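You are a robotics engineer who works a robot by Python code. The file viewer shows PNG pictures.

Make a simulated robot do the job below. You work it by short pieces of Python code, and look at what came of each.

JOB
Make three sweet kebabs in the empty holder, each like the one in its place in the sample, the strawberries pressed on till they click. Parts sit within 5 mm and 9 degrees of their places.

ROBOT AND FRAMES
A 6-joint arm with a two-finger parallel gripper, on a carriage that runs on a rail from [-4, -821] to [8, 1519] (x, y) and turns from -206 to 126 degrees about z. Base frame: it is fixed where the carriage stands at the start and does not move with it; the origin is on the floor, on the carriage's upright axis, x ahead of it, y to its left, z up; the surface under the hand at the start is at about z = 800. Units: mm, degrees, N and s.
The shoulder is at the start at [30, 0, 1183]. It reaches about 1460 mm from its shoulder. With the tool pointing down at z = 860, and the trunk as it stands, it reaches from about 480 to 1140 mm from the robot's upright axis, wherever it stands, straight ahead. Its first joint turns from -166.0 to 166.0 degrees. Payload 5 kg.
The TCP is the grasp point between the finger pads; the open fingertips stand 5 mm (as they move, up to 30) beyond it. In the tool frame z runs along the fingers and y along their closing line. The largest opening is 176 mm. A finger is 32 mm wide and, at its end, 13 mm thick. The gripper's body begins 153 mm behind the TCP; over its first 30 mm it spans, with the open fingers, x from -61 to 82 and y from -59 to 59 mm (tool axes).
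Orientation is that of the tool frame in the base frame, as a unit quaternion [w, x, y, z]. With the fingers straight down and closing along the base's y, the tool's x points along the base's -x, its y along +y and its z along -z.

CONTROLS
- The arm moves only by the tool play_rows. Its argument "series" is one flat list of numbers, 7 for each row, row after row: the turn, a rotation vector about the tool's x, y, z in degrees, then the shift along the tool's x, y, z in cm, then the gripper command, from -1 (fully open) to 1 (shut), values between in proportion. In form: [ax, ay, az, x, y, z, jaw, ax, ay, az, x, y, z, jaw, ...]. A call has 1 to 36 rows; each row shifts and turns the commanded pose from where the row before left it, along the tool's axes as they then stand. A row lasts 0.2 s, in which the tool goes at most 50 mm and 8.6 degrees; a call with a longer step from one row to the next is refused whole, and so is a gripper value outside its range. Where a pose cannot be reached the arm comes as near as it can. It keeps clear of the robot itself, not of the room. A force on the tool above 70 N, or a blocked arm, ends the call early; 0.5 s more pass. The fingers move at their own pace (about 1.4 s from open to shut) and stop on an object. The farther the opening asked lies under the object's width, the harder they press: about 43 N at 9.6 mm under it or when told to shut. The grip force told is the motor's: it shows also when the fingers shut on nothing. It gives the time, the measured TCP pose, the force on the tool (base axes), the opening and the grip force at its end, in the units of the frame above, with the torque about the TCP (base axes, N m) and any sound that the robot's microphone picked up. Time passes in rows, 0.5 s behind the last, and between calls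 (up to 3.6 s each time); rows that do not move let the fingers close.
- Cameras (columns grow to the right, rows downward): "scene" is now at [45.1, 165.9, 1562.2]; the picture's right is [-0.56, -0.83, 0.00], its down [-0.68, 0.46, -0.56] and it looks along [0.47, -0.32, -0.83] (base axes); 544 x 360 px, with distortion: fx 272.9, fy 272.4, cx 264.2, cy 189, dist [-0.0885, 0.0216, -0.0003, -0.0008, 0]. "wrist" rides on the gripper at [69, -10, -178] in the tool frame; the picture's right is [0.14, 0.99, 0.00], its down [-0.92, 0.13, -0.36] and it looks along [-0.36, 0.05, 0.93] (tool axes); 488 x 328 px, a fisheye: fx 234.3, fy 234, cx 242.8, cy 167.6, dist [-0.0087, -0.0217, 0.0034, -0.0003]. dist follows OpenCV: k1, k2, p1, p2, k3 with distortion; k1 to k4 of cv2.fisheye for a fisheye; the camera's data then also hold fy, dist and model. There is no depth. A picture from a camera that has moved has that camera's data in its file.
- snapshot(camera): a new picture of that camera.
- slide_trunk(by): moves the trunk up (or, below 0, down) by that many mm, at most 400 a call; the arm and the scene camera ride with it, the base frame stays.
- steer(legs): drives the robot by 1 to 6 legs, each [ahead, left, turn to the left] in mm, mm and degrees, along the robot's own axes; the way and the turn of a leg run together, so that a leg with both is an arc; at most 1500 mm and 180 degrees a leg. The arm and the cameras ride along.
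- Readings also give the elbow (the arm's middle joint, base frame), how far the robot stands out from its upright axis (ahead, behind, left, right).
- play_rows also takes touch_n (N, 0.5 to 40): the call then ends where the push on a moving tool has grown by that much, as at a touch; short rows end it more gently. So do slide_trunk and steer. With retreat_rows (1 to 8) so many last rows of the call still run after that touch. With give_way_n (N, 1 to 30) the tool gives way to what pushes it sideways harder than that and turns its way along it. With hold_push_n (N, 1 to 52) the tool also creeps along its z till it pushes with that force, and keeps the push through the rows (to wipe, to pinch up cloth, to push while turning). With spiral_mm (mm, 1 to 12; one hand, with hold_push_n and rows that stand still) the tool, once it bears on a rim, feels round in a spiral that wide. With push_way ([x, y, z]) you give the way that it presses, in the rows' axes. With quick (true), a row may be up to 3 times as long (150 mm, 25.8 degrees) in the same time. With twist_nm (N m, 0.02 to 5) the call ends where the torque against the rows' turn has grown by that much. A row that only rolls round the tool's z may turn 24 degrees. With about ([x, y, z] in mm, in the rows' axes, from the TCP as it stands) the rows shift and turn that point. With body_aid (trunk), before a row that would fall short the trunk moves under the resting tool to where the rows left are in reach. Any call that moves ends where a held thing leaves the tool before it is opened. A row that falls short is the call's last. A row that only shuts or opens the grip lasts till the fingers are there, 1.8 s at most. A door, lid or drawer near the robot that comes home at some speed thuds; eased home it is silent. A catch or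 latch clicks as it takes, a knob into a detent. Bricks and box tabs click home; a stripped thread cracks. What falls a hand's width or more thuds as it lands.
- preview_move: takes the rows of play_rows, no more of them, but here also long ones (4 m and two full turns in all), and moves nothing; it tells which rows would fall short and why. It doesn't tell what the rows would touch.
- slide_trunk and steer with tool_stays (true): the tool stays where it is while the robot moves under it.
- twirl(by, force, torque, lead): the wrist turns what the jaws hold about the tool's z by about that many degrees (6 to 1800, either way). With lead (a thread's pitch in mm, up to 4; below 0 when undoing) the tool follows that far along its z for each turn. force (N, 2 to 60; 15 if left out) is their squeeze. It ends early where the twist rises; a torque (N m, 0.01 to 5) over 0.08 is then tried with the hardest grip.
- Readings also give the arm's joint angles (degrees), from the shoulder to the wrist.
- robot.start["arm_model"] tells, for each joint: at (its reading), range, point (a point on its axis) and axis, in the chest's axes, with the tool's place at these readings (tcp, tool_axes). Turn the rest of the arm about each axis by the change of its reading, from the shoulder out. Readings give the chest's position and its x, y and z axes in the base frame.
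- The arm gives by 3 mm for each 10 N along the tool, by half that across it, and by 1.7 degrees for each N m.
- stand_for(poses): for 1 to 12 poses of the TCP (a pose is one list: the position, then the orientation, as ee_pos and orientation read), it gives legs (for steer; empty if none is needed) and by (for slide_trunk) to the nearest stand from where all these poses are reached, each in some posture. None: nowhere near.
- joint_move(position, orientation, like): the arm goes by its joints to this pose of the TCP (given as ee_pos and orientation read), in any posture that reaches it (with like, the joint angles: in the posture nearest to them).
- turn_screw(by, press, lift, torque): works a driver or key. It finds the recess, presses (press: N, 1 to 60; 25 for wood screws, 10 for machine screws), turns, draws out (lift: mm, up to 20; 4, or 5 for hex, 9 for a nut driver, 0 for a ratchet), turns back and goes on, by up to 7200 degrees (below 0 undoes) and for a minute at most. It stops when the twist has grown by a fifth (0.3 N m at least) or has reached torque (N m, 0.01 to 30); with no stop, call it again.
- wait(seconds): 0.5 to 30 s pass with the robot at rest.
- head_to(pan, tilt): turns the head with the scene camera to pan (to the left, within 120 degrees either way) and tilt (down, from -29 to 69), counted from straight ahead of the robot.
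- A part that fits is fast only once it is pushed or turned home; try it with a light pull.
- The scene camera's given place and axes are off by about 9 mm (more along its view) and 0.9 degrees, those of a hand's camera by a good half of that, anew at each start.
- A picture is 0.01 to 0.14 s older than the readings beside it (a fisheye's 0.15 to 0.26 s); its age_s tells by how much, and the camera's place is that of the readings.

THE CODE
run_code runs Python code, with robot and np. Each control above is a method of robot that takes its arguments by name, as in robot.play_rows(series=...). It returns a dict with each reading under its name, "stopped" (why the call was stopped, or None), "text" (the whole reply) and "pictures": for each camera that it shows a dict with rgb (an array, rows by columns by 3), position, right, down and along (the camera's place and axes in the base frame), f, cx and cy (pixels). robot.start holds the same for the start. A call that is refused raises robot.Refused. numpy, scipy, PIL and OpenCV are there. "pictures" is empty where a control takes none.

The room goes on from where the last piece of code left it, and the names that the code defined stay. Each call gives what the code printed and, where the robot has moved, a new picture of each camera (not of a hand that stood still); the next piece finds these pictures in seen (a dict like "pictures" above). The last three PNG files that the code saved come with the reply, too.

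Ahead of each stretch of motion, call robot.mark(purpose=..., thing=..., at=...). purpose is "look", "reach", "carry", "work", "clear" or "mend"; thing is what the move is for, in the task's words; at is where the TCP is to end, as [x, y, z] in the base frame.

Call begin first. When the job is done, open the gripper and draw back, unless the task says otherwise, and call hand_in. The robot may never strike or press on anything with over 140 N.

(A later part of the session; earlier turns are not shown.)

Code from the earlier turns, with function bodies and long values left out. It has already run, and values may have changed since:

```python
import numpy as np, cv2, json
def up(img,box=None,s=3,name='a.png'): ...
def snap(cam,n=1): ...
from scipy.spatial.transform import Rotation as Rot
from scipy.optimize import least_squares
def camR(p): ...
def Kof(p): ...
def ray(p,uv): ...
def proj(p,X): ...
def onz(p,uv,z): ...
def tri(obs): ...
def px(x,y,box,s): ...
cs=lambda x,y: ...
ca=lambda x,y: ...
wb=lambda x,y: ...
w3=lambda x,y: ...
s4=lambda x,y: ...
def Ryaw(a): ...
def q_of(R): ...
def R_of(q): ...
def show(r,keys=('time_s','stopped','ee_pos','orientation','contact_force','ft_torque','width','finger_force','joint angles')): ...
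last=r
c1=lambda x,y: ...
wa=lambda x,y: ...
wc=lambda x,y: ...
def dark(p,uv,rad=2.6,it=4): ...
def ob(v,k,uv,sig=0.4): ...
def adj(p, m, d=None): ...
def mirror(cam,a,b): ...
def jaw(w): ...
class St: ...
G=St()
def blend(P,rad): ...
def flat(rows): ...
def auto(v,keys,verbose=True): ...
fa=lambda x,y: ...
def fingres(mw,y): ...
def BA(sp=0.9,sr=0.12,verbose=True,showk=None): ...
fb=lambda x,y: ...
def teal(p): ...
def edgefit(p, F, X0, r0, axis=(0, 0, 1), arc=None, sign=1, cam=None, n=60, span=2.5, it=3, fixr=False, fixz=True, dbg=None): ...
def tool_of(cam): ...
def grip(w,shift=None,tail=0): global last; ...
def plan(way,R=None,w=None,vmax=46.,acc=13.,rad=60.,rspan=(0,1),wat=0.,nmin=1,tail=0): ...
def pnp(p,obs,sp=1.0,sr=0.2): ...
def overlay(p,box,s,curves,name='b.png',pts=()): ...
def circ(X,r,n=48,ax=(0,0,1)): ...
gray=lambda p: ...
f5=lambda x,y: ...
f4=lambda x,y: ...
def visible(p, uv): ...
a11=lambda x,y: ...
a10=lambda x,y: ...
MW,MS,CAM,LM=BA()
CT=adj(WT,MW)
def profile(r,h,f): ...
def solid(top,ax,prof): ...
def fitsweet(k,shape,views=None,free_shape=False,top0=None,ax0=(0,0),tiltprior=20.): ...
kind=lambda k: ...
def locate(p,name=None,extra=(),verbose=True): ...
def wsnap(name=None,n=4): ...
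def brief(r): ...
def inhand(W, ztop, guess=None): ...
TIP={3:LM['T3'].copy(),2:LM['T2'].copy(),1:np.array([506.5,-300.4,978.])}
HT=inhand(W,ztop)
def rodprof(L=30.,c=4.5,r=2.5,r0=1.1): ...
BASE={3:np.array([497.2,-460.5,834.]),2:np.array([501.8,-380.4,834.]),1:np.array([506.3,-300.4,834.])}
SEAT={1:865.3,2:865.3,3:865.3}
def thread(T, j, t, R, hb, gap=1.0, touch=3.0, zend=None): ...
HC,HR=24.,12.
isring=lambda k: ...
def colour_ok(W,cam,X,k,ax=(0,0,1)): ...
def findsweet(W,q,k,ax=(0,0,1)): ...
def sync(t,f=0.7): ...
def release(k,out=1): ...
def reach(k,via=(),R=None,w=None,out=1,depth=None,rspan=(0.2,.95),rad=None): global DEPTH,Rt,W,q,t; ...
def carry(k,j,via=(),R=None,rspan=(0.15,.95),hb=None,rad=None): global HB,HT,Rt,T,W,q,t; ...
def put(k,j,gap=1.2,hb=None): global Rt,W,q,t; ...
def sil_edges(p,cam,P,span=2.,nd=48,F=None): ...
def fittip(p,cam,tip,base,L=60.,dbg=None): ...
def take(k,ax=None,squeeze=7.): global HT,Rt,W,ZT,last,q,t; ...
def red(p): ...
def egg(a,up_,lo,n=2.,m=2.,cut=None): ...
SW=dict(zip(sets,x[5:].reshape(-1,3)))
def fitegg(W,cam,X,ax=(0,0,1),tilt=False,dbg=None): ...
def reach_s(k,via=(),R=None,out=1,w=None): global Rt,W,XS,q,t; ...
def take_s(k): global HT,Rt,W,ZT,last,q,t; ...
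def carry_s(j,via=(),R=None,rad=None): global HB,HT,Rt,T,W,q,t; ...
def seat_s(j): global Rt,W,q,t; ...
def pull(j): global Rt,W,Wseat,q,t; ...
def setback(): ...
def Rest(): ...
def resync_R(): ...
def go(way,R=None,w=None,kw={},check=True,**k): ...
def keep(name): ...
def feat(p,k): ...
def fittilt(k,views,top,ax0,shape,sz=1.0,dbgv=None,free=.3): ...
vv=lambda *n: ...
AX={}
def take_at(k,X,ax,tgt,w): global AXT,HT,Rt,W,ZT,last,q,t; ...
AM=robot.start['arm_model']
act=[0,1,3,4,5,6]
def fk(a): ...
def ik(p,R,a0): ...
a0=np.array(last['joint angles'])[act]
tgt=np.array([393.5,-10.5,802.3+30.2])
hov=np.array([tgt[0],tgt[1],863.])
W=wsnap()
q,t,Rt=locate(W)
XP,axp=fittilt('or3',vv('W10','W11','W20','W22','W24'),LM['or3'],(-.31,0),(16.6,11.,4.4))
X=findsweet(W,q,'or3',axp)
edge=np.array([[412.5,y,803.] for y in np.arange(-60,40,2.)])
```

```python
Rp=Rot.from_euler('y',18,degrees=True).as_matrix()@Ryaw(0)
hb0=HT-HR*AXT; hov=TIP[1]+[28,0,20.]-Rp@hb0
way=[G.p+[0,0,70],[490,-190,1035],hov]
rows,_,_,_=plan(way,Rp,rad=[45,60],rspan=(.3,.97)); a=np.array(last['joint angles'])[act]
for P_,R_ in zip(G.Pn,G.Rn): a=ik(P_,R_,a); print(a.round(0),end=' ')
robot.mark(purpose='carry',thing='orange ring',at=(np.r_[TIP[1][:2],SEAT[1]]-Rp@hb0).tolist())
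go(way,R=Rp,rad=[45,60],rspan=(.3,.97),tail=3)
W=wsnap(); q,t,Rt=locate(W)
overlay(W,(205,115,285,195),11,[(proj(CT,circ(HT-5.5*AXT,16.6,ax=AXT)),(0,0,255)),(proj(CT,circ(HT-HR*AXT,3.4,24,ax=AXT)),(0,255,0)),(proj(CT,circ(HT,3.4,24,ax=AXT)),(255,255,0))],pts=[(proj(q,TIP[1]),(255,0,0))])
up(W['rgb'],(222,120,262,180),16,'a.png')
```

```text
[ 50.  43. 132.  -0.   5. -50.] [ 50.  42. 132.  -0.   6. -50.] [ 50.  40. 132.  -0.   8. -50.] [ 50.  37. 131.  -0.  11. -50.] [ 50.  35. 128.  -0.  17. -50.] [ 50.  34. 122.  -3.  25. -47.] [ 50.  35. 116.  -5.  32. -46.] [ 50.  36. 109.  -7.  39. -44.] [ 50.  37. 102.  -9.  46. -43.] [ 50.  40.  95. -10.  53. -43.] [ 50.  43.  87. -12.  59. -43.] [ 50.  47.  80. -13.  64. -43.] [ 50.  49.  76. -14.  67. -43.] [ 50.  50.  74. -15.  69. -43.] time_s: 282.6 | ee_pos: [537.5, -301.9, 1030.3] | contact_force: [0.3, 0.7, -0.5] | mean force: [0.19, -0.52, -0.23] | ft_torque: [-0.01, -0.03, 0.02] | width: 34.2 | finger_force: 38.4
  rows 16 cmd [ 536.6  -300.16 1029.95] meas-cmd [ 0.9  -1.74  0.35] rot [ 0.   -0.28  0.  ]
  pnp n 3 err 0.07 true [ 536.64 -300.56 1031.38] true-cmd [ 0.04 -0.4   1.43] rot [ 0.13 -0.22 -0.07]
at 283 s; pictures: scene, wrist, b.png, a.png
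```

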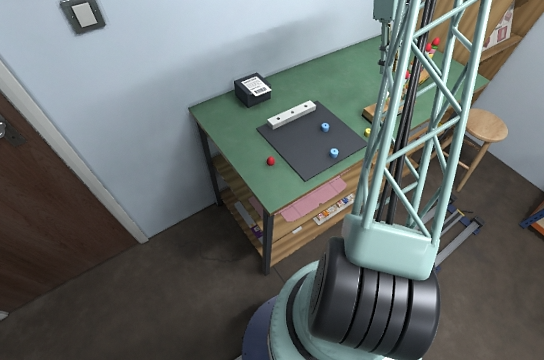

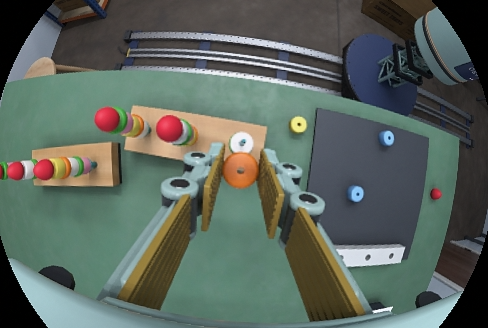

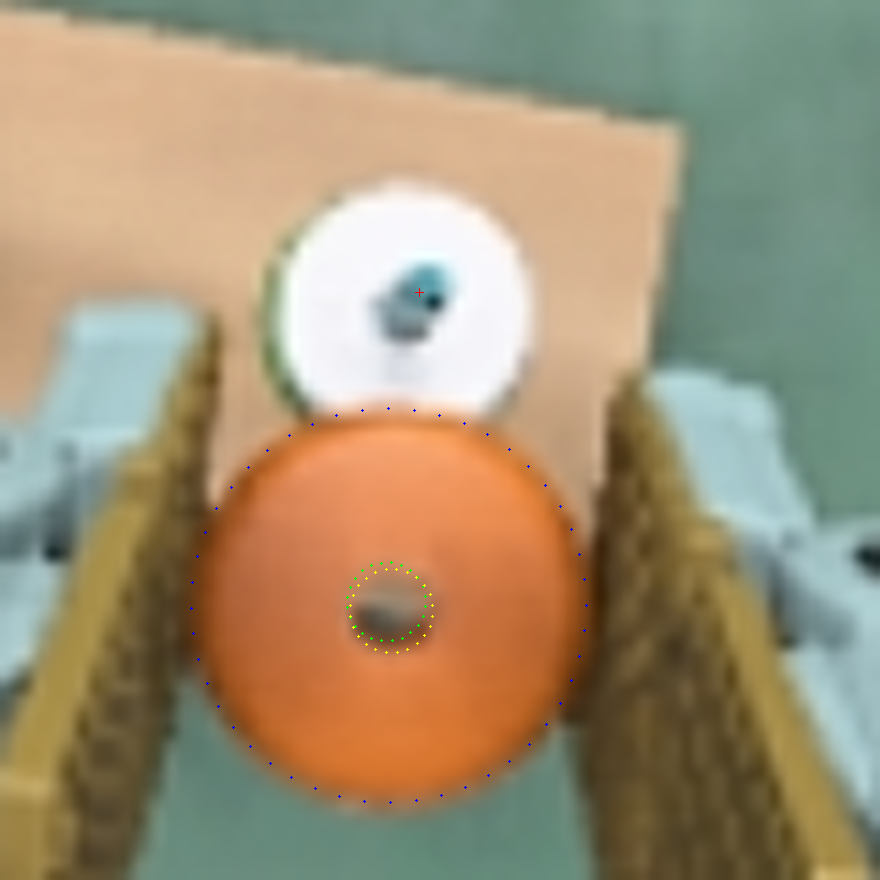

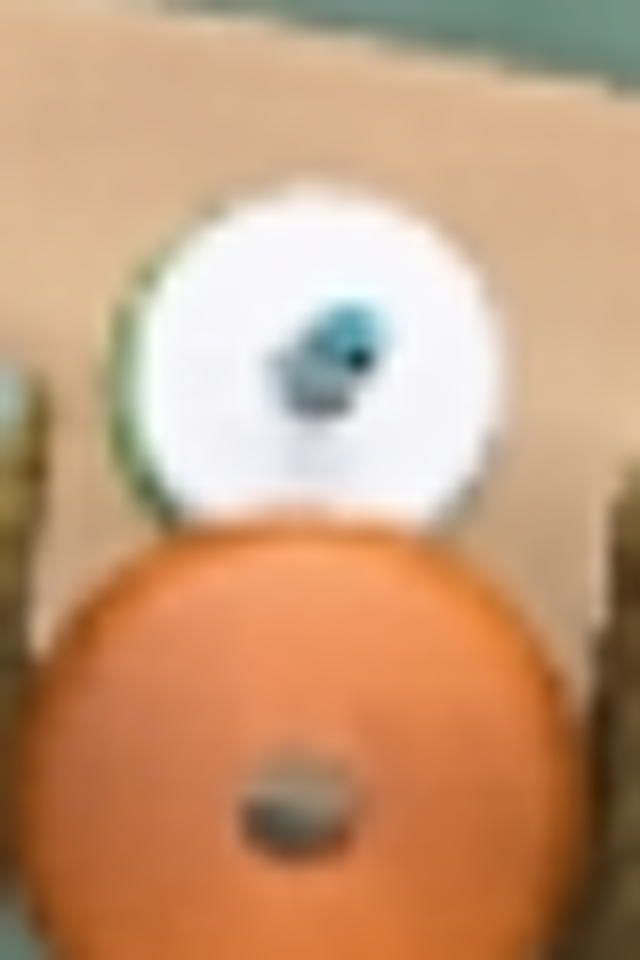

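```python
T=onz(q,px(350,338,(222,120),16),977.5); print(T); HB=hb0.copy()
put('or3',1)
robot.mark(purpose='clear',thing='orange ring',at=(G.p+[-52,0,12]).tolist()); grip(46.)
reach('yel2',depth=15.,out=-1,w=42.,rspan=(.2,.85)); take('yel2'); carry('yel2',1,via=[[462,-215,1042]])
```

```text
[ 506.14 -299.74  977.5 ]
  shift [-28.72   1.04] end [ 507.94 -299.64  959.66]
time_s: 287.2 | ee_pos: [508.3, -301.7, 962.0] | contact_force: [-0.2, 0.4, 1.0] | ft_torque: [0.03, 0.02, -0.07] | width: 34.2 | finger_force: 38.5 | stopped in row 20: the force on the tool changed by as much as was asked; the commanded pose now lies on the row's line, as far along as the tool got
  rows 20 cmd [ 508.3 -301.7  962. ] meas-cmd [0. 0. 0.] rot [ 0.11 -0.28 -0.02]
  pnp n 3 err 0.08 true [ 506.83 -299.79  960.58] true-cmd [-1.47  1.91 -1.42] rot [ 0.13 -0.14 -0.02]
  bottom at 928.1, seat 926.0
time_s: 287.7 | ee_pos: [508.3, -301.7, 962.0] | contact_force: [0.7, 0.7, -0.3] | mean force: [0.05, -0.24, 0.25] | ft_torque: [-0.01, -0.02, -0.03] | width: 45.7 | finger_force: 0.0
time_s: 290.0 | ee_pos: [452.8, -201.6, 867.2] | contact_force: [1.3, 0.2, 0.0] | mean force: [0.03, -0.11, -0.27] | ft_torque: [-0.02, -0.01, 0.01] | width: 41.7 | finger_force: 0.1
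  rows 11 cmd [ 452.99 -199.28  864.74] meas-cmd [-0.19 -2.32  2.46] rot [ 0.11  0.11 -0.11]
  pnp n 1 err 0.01 true [ 452.16 -199.53  865.12] true-cmd [-0.84 -0.25  0.39] rot [ 0.15  0.27 -0.13]
  found yel2 [ 453.53 -199.19  818.54] moved [0.53 0.09 0.  ] r 3.42 e 0.15 True [218.  202.5  99. ]
time_s: 292.7 | ee_pos: [454.3, -199.6, 833.4] | contact_force: [0.1, 0.6, 0.0] | mean force: [-0.08, -0.06, 0.06] | ft_torque: [-0.06, -0.04, 0.02] | width: 29.9 | finger_force: 25.6
  pnp n 1 err 0.03 true [ 453.15 -198.06  832.49] true-cmd [-0.37  1.13 -1.24] rot [ 0.3   0.41 -0.05]
  in hand [-0.52 -0.03 13.95] [-0.71 -0.15 13.95] r 3.55 e 0.12
time_s: 295.4 | ee_pos: [526.5, -302.5, 1037.9] | contact_force: [0.4, 0.3, -0.8] | mean force: [0.17, -0.28, 0.01] | ft_torque: [0.04, 0.0, -0.02] | width: 29.9 | finger_force: 25.6
  rows 13 cmd [ 523.99 -300.3  1035.45] meas-cmd [ 2.51 -2.2   2.45] rot [-0.23  0.   -0.11]
  pnp n 3 err 0.09 true [ 524.71 -301.11 1037.07] true-cmd [ 0.72 -0.81  1.63] rot [ 0.04  0.27 -0.2 ]
  in hand [-0.23  0.01 13.95] [-0.75 -0.15 13.95] r 3.55 e 0.12
  tip [ 506.23 -300.13  977.5 ] moved [-0.47  0.32  0.  ] bias -0.26 e 0.09
at 295 s; pictures: scene, wrist, a.png, b.png
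```

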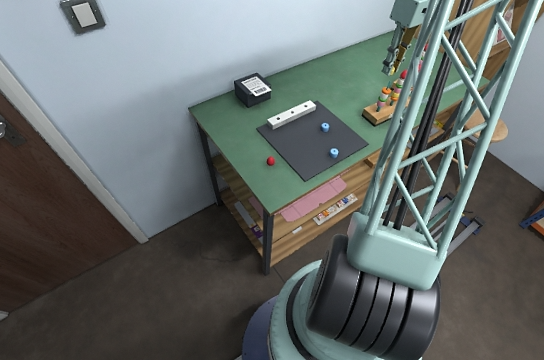

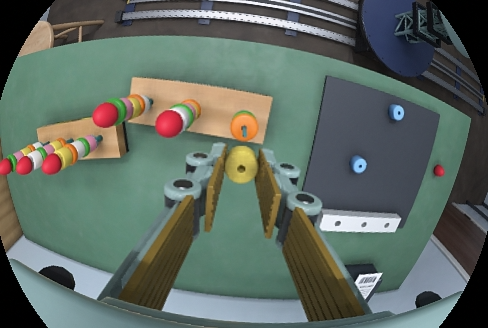

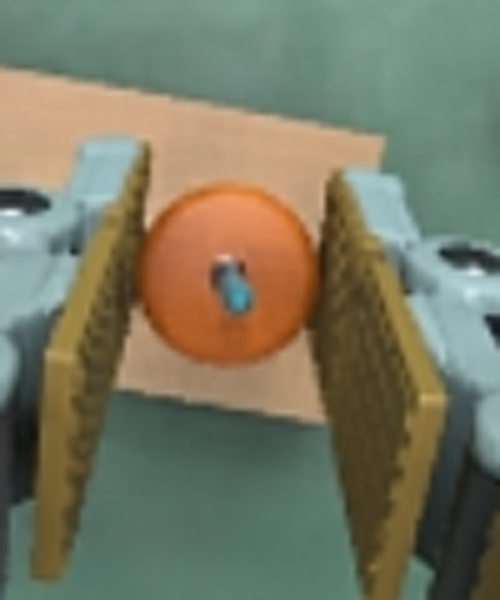

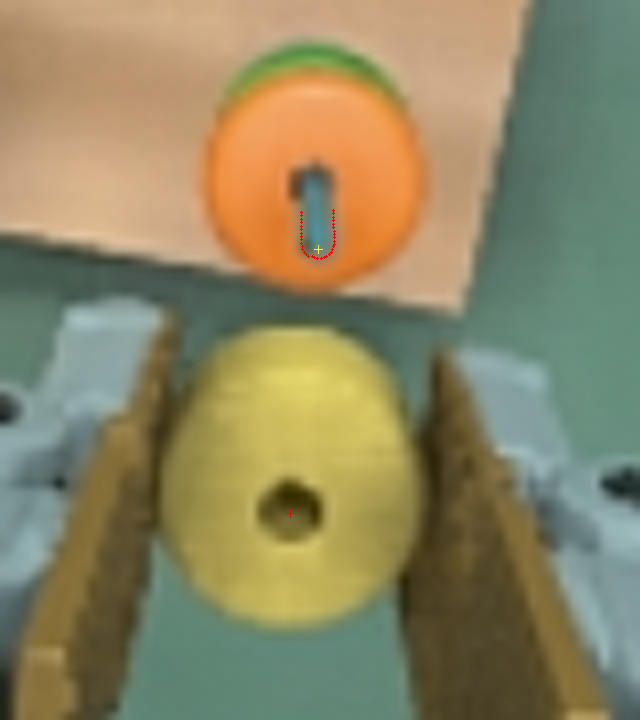

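```python
put('yel2',1)
release('yel2'); reach_s('s1',w=None)
```

```text
shift [-19.05   1.11] end [ 505.67 -300.04  977.15]
time_s: 299.2 | ee_pos: [505.9, -299.5, 978.3] | contact_force: [-0.1, -0.3, 0.7] | ft_torque: [0.0, -0.02, 0.01] | width: 29.9 | finger_force: 26.1 | stopped in row 16: the force on the tool changed by as much as was asked; the commanded pose now lies on the row's line, as far along as the tool got
  rows 16 cmd [ 505.9 -299.5  978.3] meas-cmd [0. 0. 0.] rot [ 0.    0.11 -0.34]
  pnp n 3 err 0.07 true [ 504.7  -298.13  976.37] true-cmd [-1.2   1.37 -1.93] rot [ 0.18  0.25 -0.37]
  bottom at 938.4, seat 938.0
time_s: 300.0 | ee_pos: [505.9, -299.5, 978.2] | contact_force: [-0.4, 0.3, -0.1] | mean force: [0.02, -0.11, -0.15] | ft_torque: [0.02, -0.03, 0.0] | width: 44.2 | finger_force: 0.1
time_s: 304.1 | ee_pos: [547.4, 205.4, 872.6] | contact_force: [-0.2, 0.8, 0.5] | mean force: [0.11, -0.08, -0.52] | ft_torque: [0.05, 0.0, 0.02] | width: 44.2 | finger_force: 0.0
  rows 20 cmd [548.15 207.28 872.27] meas-cmd [-0.75 -1.88  0.33] rot [0.   0.   0.11]
  pnp n 4 err 0.10 true [545.8  208.37 872.81] true-cmd [-2.36  1.09  0.54] rot [0.13 0.16 0.11]
  egg [548.19 207.4 ] tilt [0. 0.] bias -0.06 rms 0.11
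  moved [0.04 0.12 0.  ]
at 304 s; pictures: scene, wrist, a.png, b.png
```

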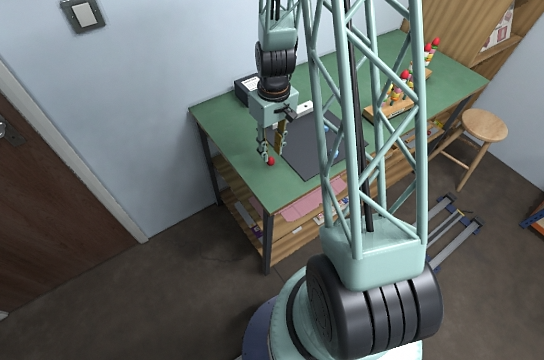

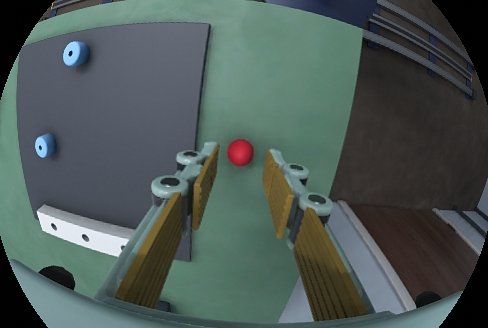

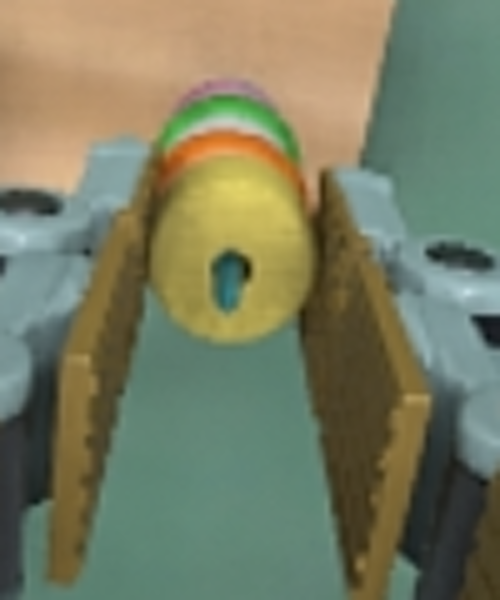

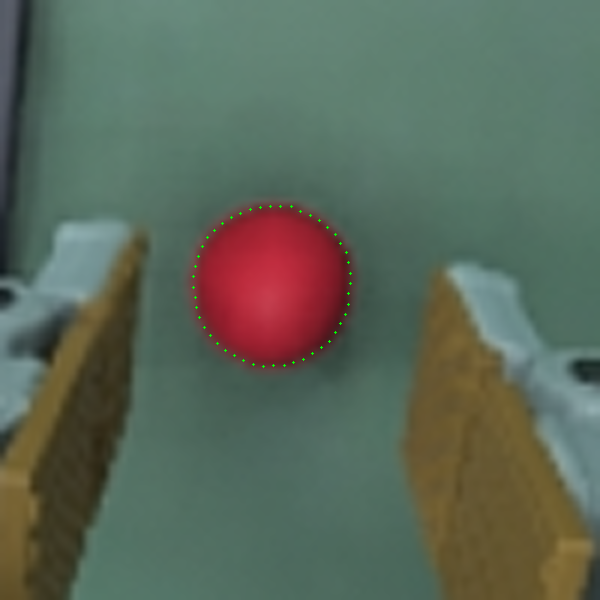

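```python
take_s('s1'); carry_s(1,via=[[540,-130,1040]])
```

```text
time_s: 306.8 | ee_pos: [551.0, 204.2, 831.2] | contact_force: [0.2, -0.1, 0.3] | mean force: [-0.03, 0.01, 0.3] | ft_torque: [0.03, 0.01, 0.02] | width: 28.2 | finger_force: 43.0
  pnp n 3 err 0.08 true [549.04 206.78 829.42] true-cmd [ 0.85 -0.62  0.45] rot [0.15 0.2  0.1 ]
  expected in hand [ 0.75  0.55 27.05]
  egg [ 0.61 -0.32] tilt [0. 0.] bias -0.08 rms 0.28
  egg [ 1.22 -0.3 ] tilt [-6.5  -1.55] bias -0.33 rms 0.24
time_s: 310.9 | ee_pos: [527.1, -303.1, 1032.2] | contact_force: [0.7, -0.3, -0.5] | mean force: [0.05, -0.43, 0.0] | ft_torque: [-0.01, 0.01, -0.01] | width: 28.2 | finger_force: 43.2
  rows 20 cmd [ 523.31 -300.13 1031.95] meas-cmd [ 3.79 -2.97  0.25] rot [0.   0.   0.11]
  pnp n 3 err 0.05 true [ 525.06 -300.78 1031.84] true-cmd [ 1.75 -0.65 -0.11] rot [0.09 0.21 0.03]
  egg [ 0.65 -0.15] tilt [0. 0.] bias -0.13 rms 0.22
  egg [ 1.3 -0.1] tilt [-6.89 -1.08] bias -0.44 rms 0.19
  tip [ 505.89 -299.74  977.5 ] moved [-0.81  0.71  0.  ] bias 0.10 e 0.21
at 311 s; pictures: scene, wrist, b.png
```

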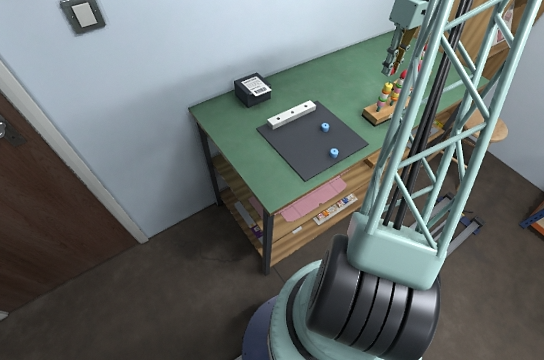

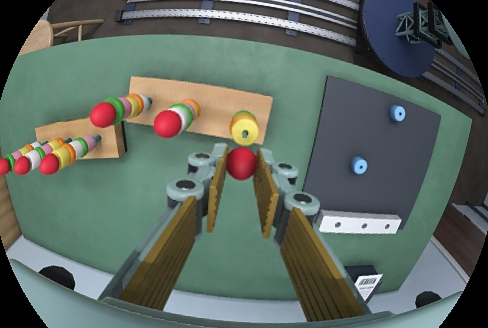

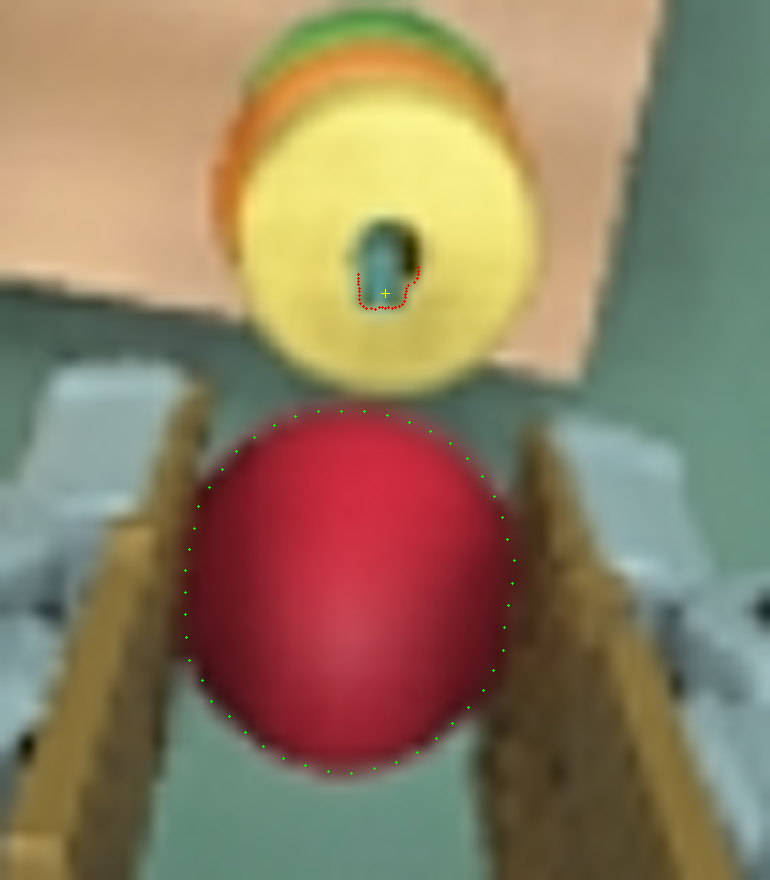

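```python
T=onz(q,px(381,296,(210,110),11),977.5); print(T)
seat_s(1)
```

```text
[ 506.26 -300.11  977.5 ]
  shift [-18.03   0.77] seat z 1001.1048211116457
time_s: 314.8 | ee_pos: [507.2, -301.1, 1002.2] | contact_force: [0.2, 0.1, 0.3] | ft_torque: [0.05, -0.1, 0.0] | width: 28.2 | finger_force: 42.5 | heard: snap | stopped in row 17: the force on the tool changed by as much as was asked; the commanded pose now lies on the row's line, as far along as the tool got
  rows 17 cmd [ 507.2 -301.1 1002.2] meas-cmd [0. 0. 0.] rot [0.11 0.   0.11]
  pnp n 3 err 0.04 true [ 506.68 -299.7  1000.99] true-cmd [-0.52  1.4  -1.21] rot [0.03 0.15 0.06]
  above seat by -0.11552367279239206
  egg [ 0.57 -0.17] tilt [0. 0.] bias -0.21 rms 0.21
at 315 s; pictures: scene, wrist, b.png
```

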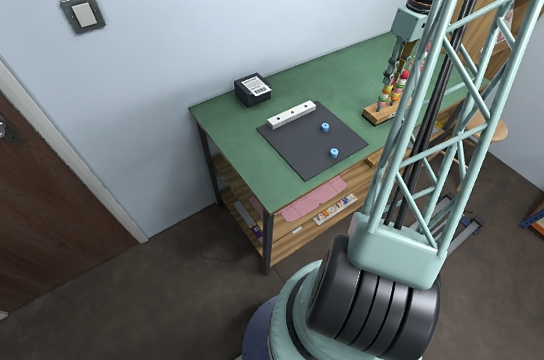

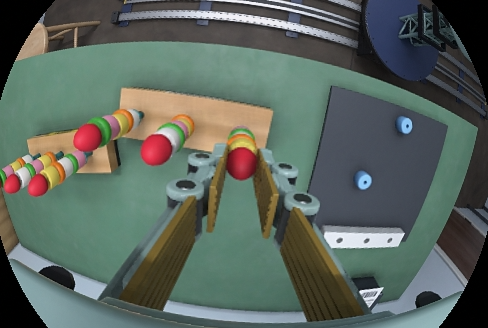

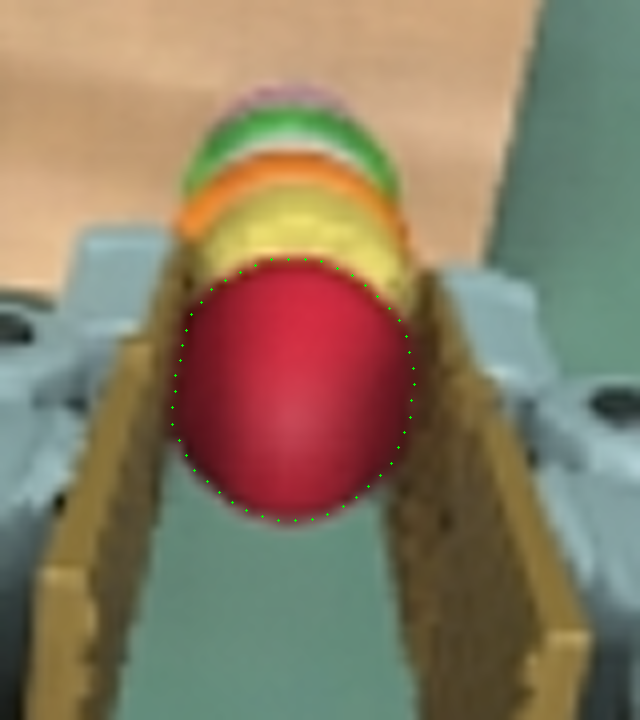

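```python
pull(1)
```

```text
time_s: 315.9 | ee_pos: [507.9, -301.9, 1007.6] | contact_force: [-0.2, -0.7, -0.4] | mean force: [0.21, 0.47, -0.46] | ft_torque: [0.02, 0.0, -0.02] | width: 28.2 | finger_force: 42.4
  rows 5 cmd [ 506.68 -299.7  1006.99] meas-cmd [ 1.22 -2.2   0.61] rot [0.   0.   0.11]
  pnp n 3 err 0.04 true [ 506.43 -299.94 1006.38] true-cmd [-0.25 -0.24 -0.61] rot [0.1  0.12 0.02]
at 316 s; pictures: scene, wrist, b.png
```

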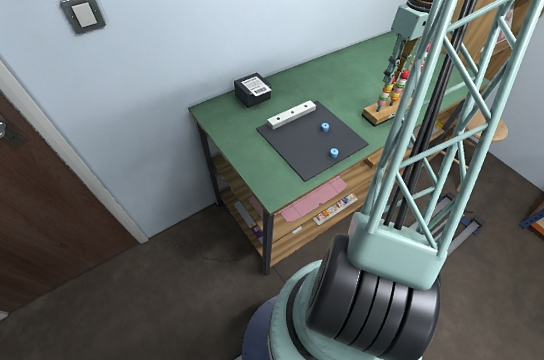

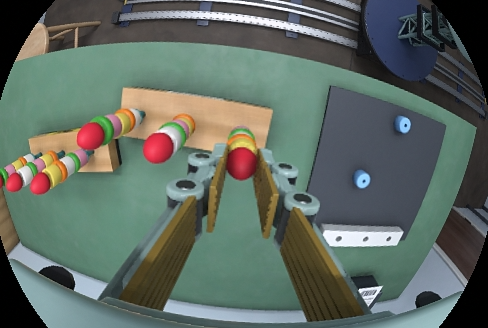

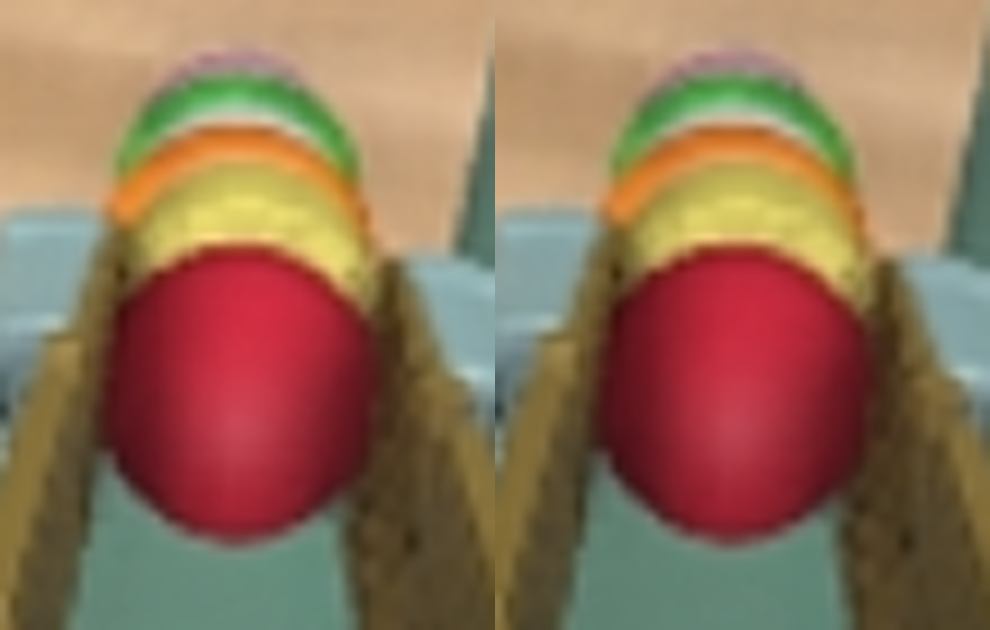

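```python
setback()
robot.mark(purpose='clear',thing='strawberry',at=[390,-370,1060]); grip(44.)
go([G.p+[-60,0,25],[390,-370,1060]],R=Ryaw(0),w=176.,wat=0.45,rad=30,vmax=30,acc=9,tail=3)
WF=W=wsnap(n=6); q,t,Rt=locate(W)
up(W['rgb'],(60,130,340,290),5,'a.png')
SF=snap('scene',6); up(SF['rgb'],(230,20,460,200),6,'b.png')
```

```text
time_s: 316.9 | ee_pos: [507.2, -302.1, 1002.0] | contact_force: [-0.1, -1.0, 1.7] | ft_torque: [0.01, -0.02, 0.01] | width: 28.2 | finger_force: 41.9
  rows 3 cmd [ 506.68 -299.7  1000.69] meas-cmd [ 0.52 -2.4   1.31] rot [0.   0.   0.11]
time_s: 317.5 | ee_pos: [507.2, -302.1, 1002.0] | contact_force: [0.0, -0.5, 1.2] | mean force: [0.0, -0.06, 0.47] | ft_torque: [-0.03, 0.02, 0.01] | width: 44.1 | finger_force: 0.0
time_s: 320.0 | ee_pos: [390.9, -371.9, 1060.3] | contact_force: [-0.1, -0.1, -0.1] | mean force: [-0.25, 0.02, -0.16] | ft_torque: [0.03, 0.01, 0.03] | width: 175.4 | finger_force: 0.1
  rows 12 cmd [ 390. -370. 1060.] meas-cmd [ 0.9 -1.9  0.3] rot [ 0.   -0.11 -0.23]
  pnp n 0 err -1.00 true [ 390.19 -370.05 1059.68] true-cmd [ 0.19 -0.05 -0.32] rot [ 0.07 -0.05 -0.14]
at 320 s; pictures: scene, wrist, a.png, b.png
```

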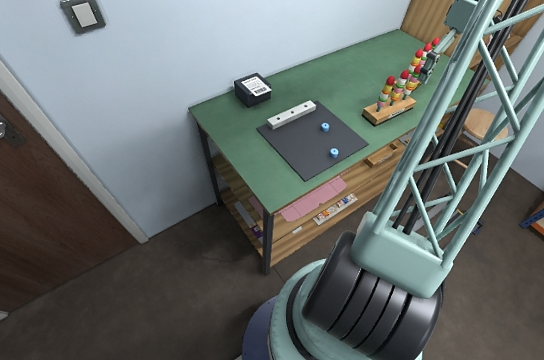

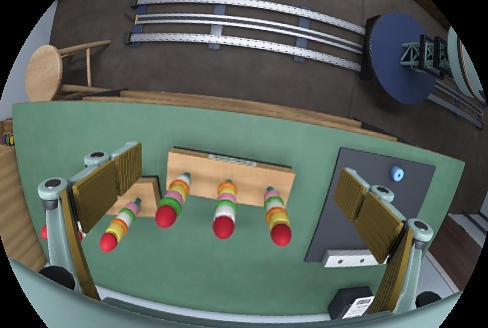

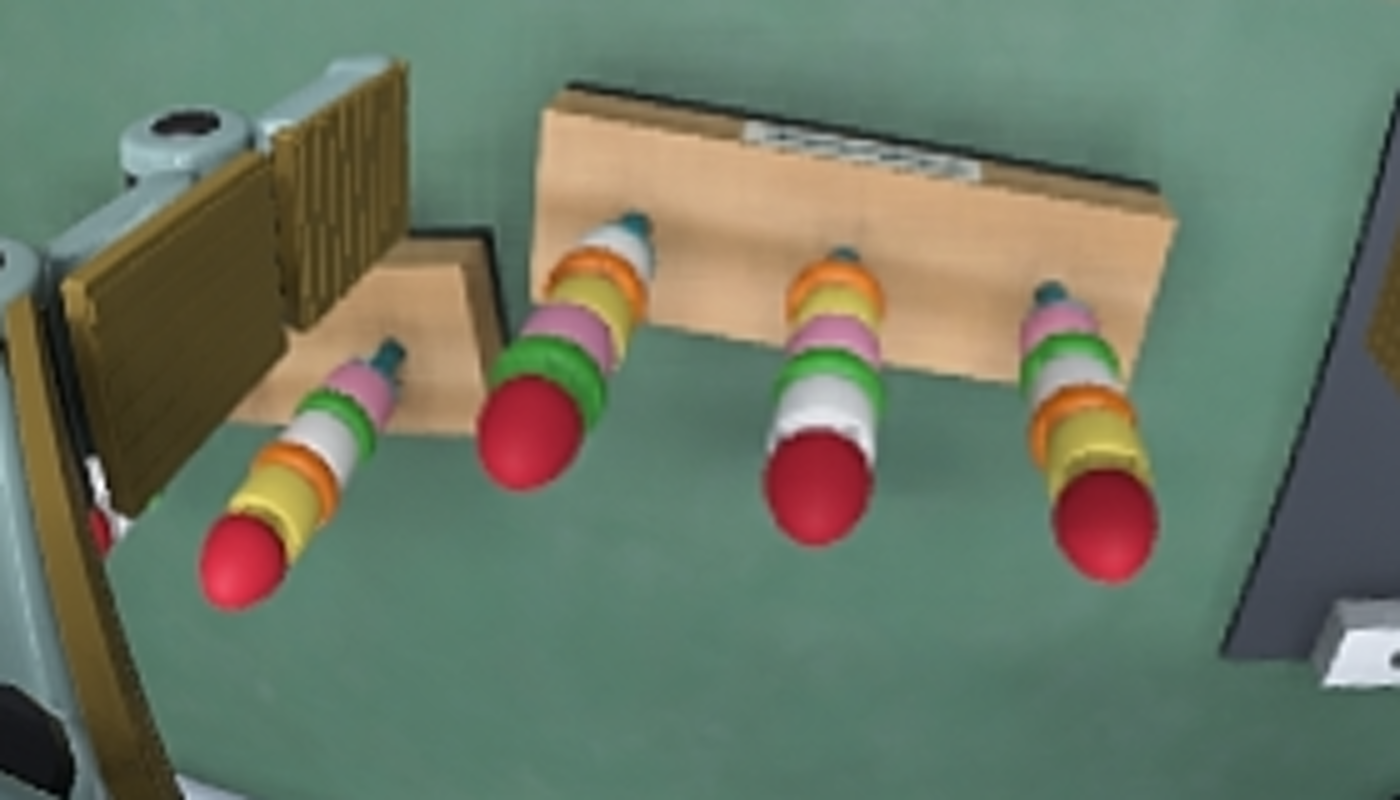

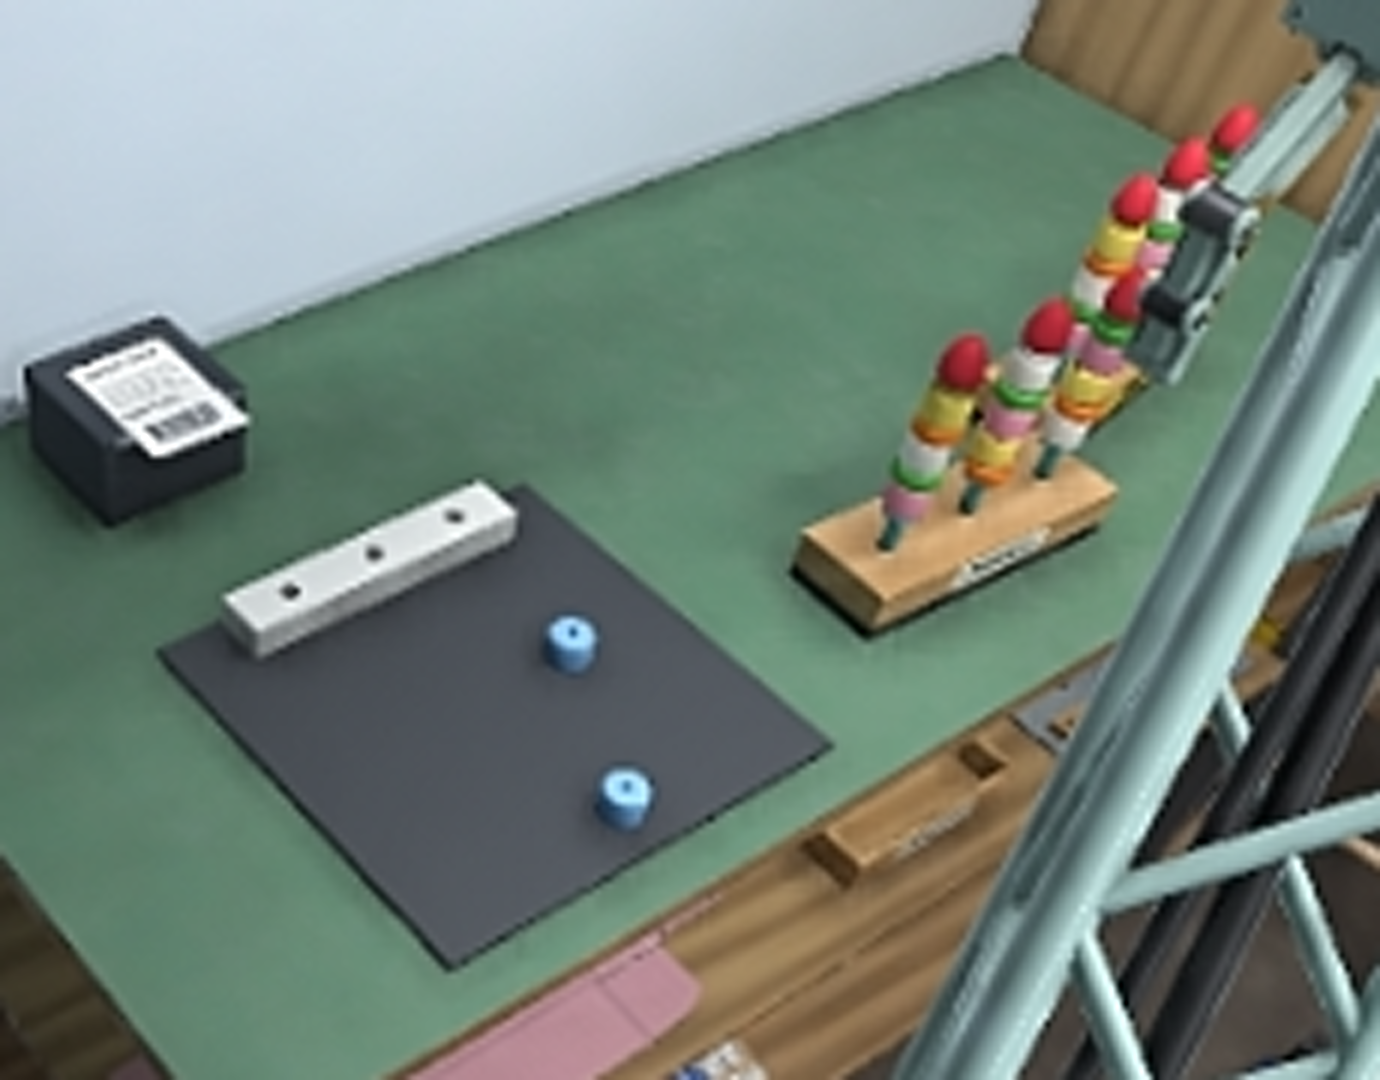

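```python
cur=[]
order={1:'CRCRC',2:'RCCRC',3:'CRCCR'}
for j in (1,2,3):
    X,_,_=fitegg(WF,q,np.r_[BASE[j][:2],974.05]); print(j,'strawberry off its hole axis',X[:2]-BASE[j][:2])
X,_,_=fitegg(WF,q,SW['sa']); print('sample',X[:2]-SW['sa'][:2])
for b,o in [(BASE[j],order[j]) for j in (1,2,3)]+[(SW['sa'],order[1])]:
    z=865.8
    for c in o:
        if c=='R': P=circ([b[0],b[1],z+5.5],16.6,60); cur.append((proj(q,P[P[:,0]<b[0]-3]),(0,0,255)))
        z+=11.8 if c=='R' else 24
overlay(WF,(90,160,310,260),6,cur)
qs=adj(SF,MS)
for k in('blue1','blue2','kA','kB'): print(k,(dark(SF,proj(qs,LM[k]),1.6 if k[0]=='b' else 2.4)-proj(qs,LM[k])))
```

```text
egg [ 506.57 -300.  ] tilt [0. 0.] bias 0.04 rms 0.07
1 strawberry off its hole axis [0.27 0.4 ]
  egg [ 503.12 -379.89] tilt [0. 0.] bias -0.01 rms 0.07
2 strawberry off its hole axis [1.32 0.51]
  egg [ 498.44 -459.64] tilt [0. 0.] bias 0.07 rms 0.16
3 strawberry off its hole axis [1.24 0.86]
  egg [ 571.48 -565.03] tilt [0. 0.] bias -0.05 rms 0.06
sample [1.23 0.25]
blue1 [ 0.19 -0.21]
blue2 [ 0.14 -0.28]
kA [ 0.03 -0.2 ]
kB [ 0.09 -0.16]
at 320 s; pictures: b.png
```

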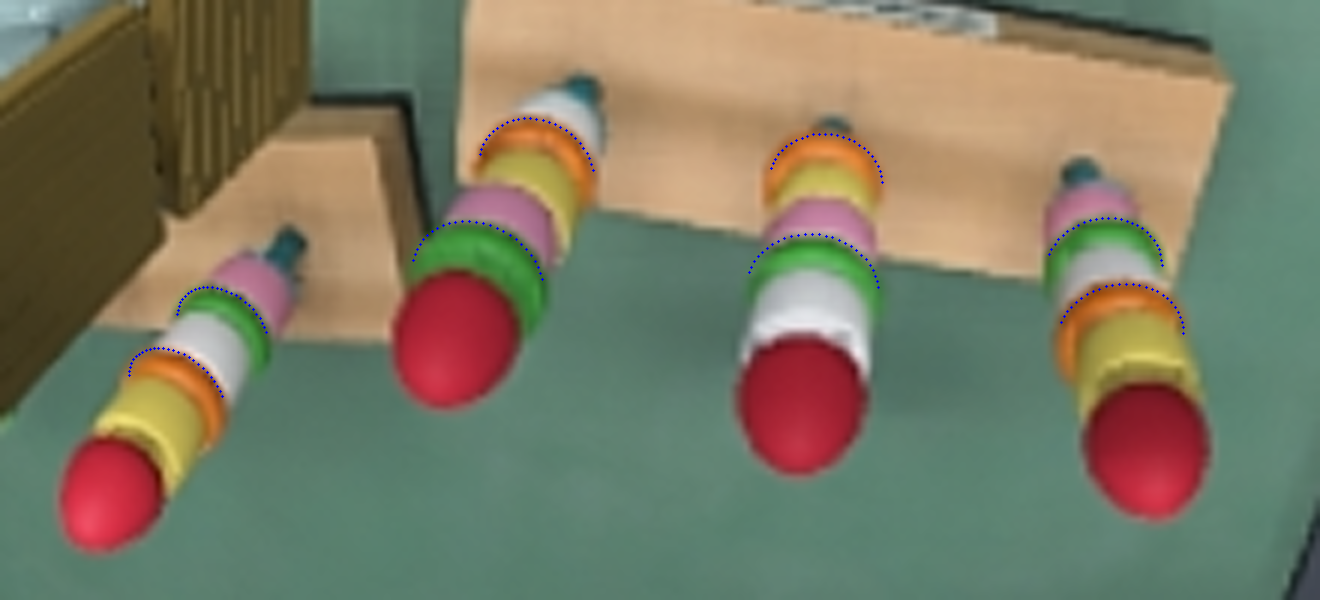

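Request:
hand_in()

```text
Handed in.
```

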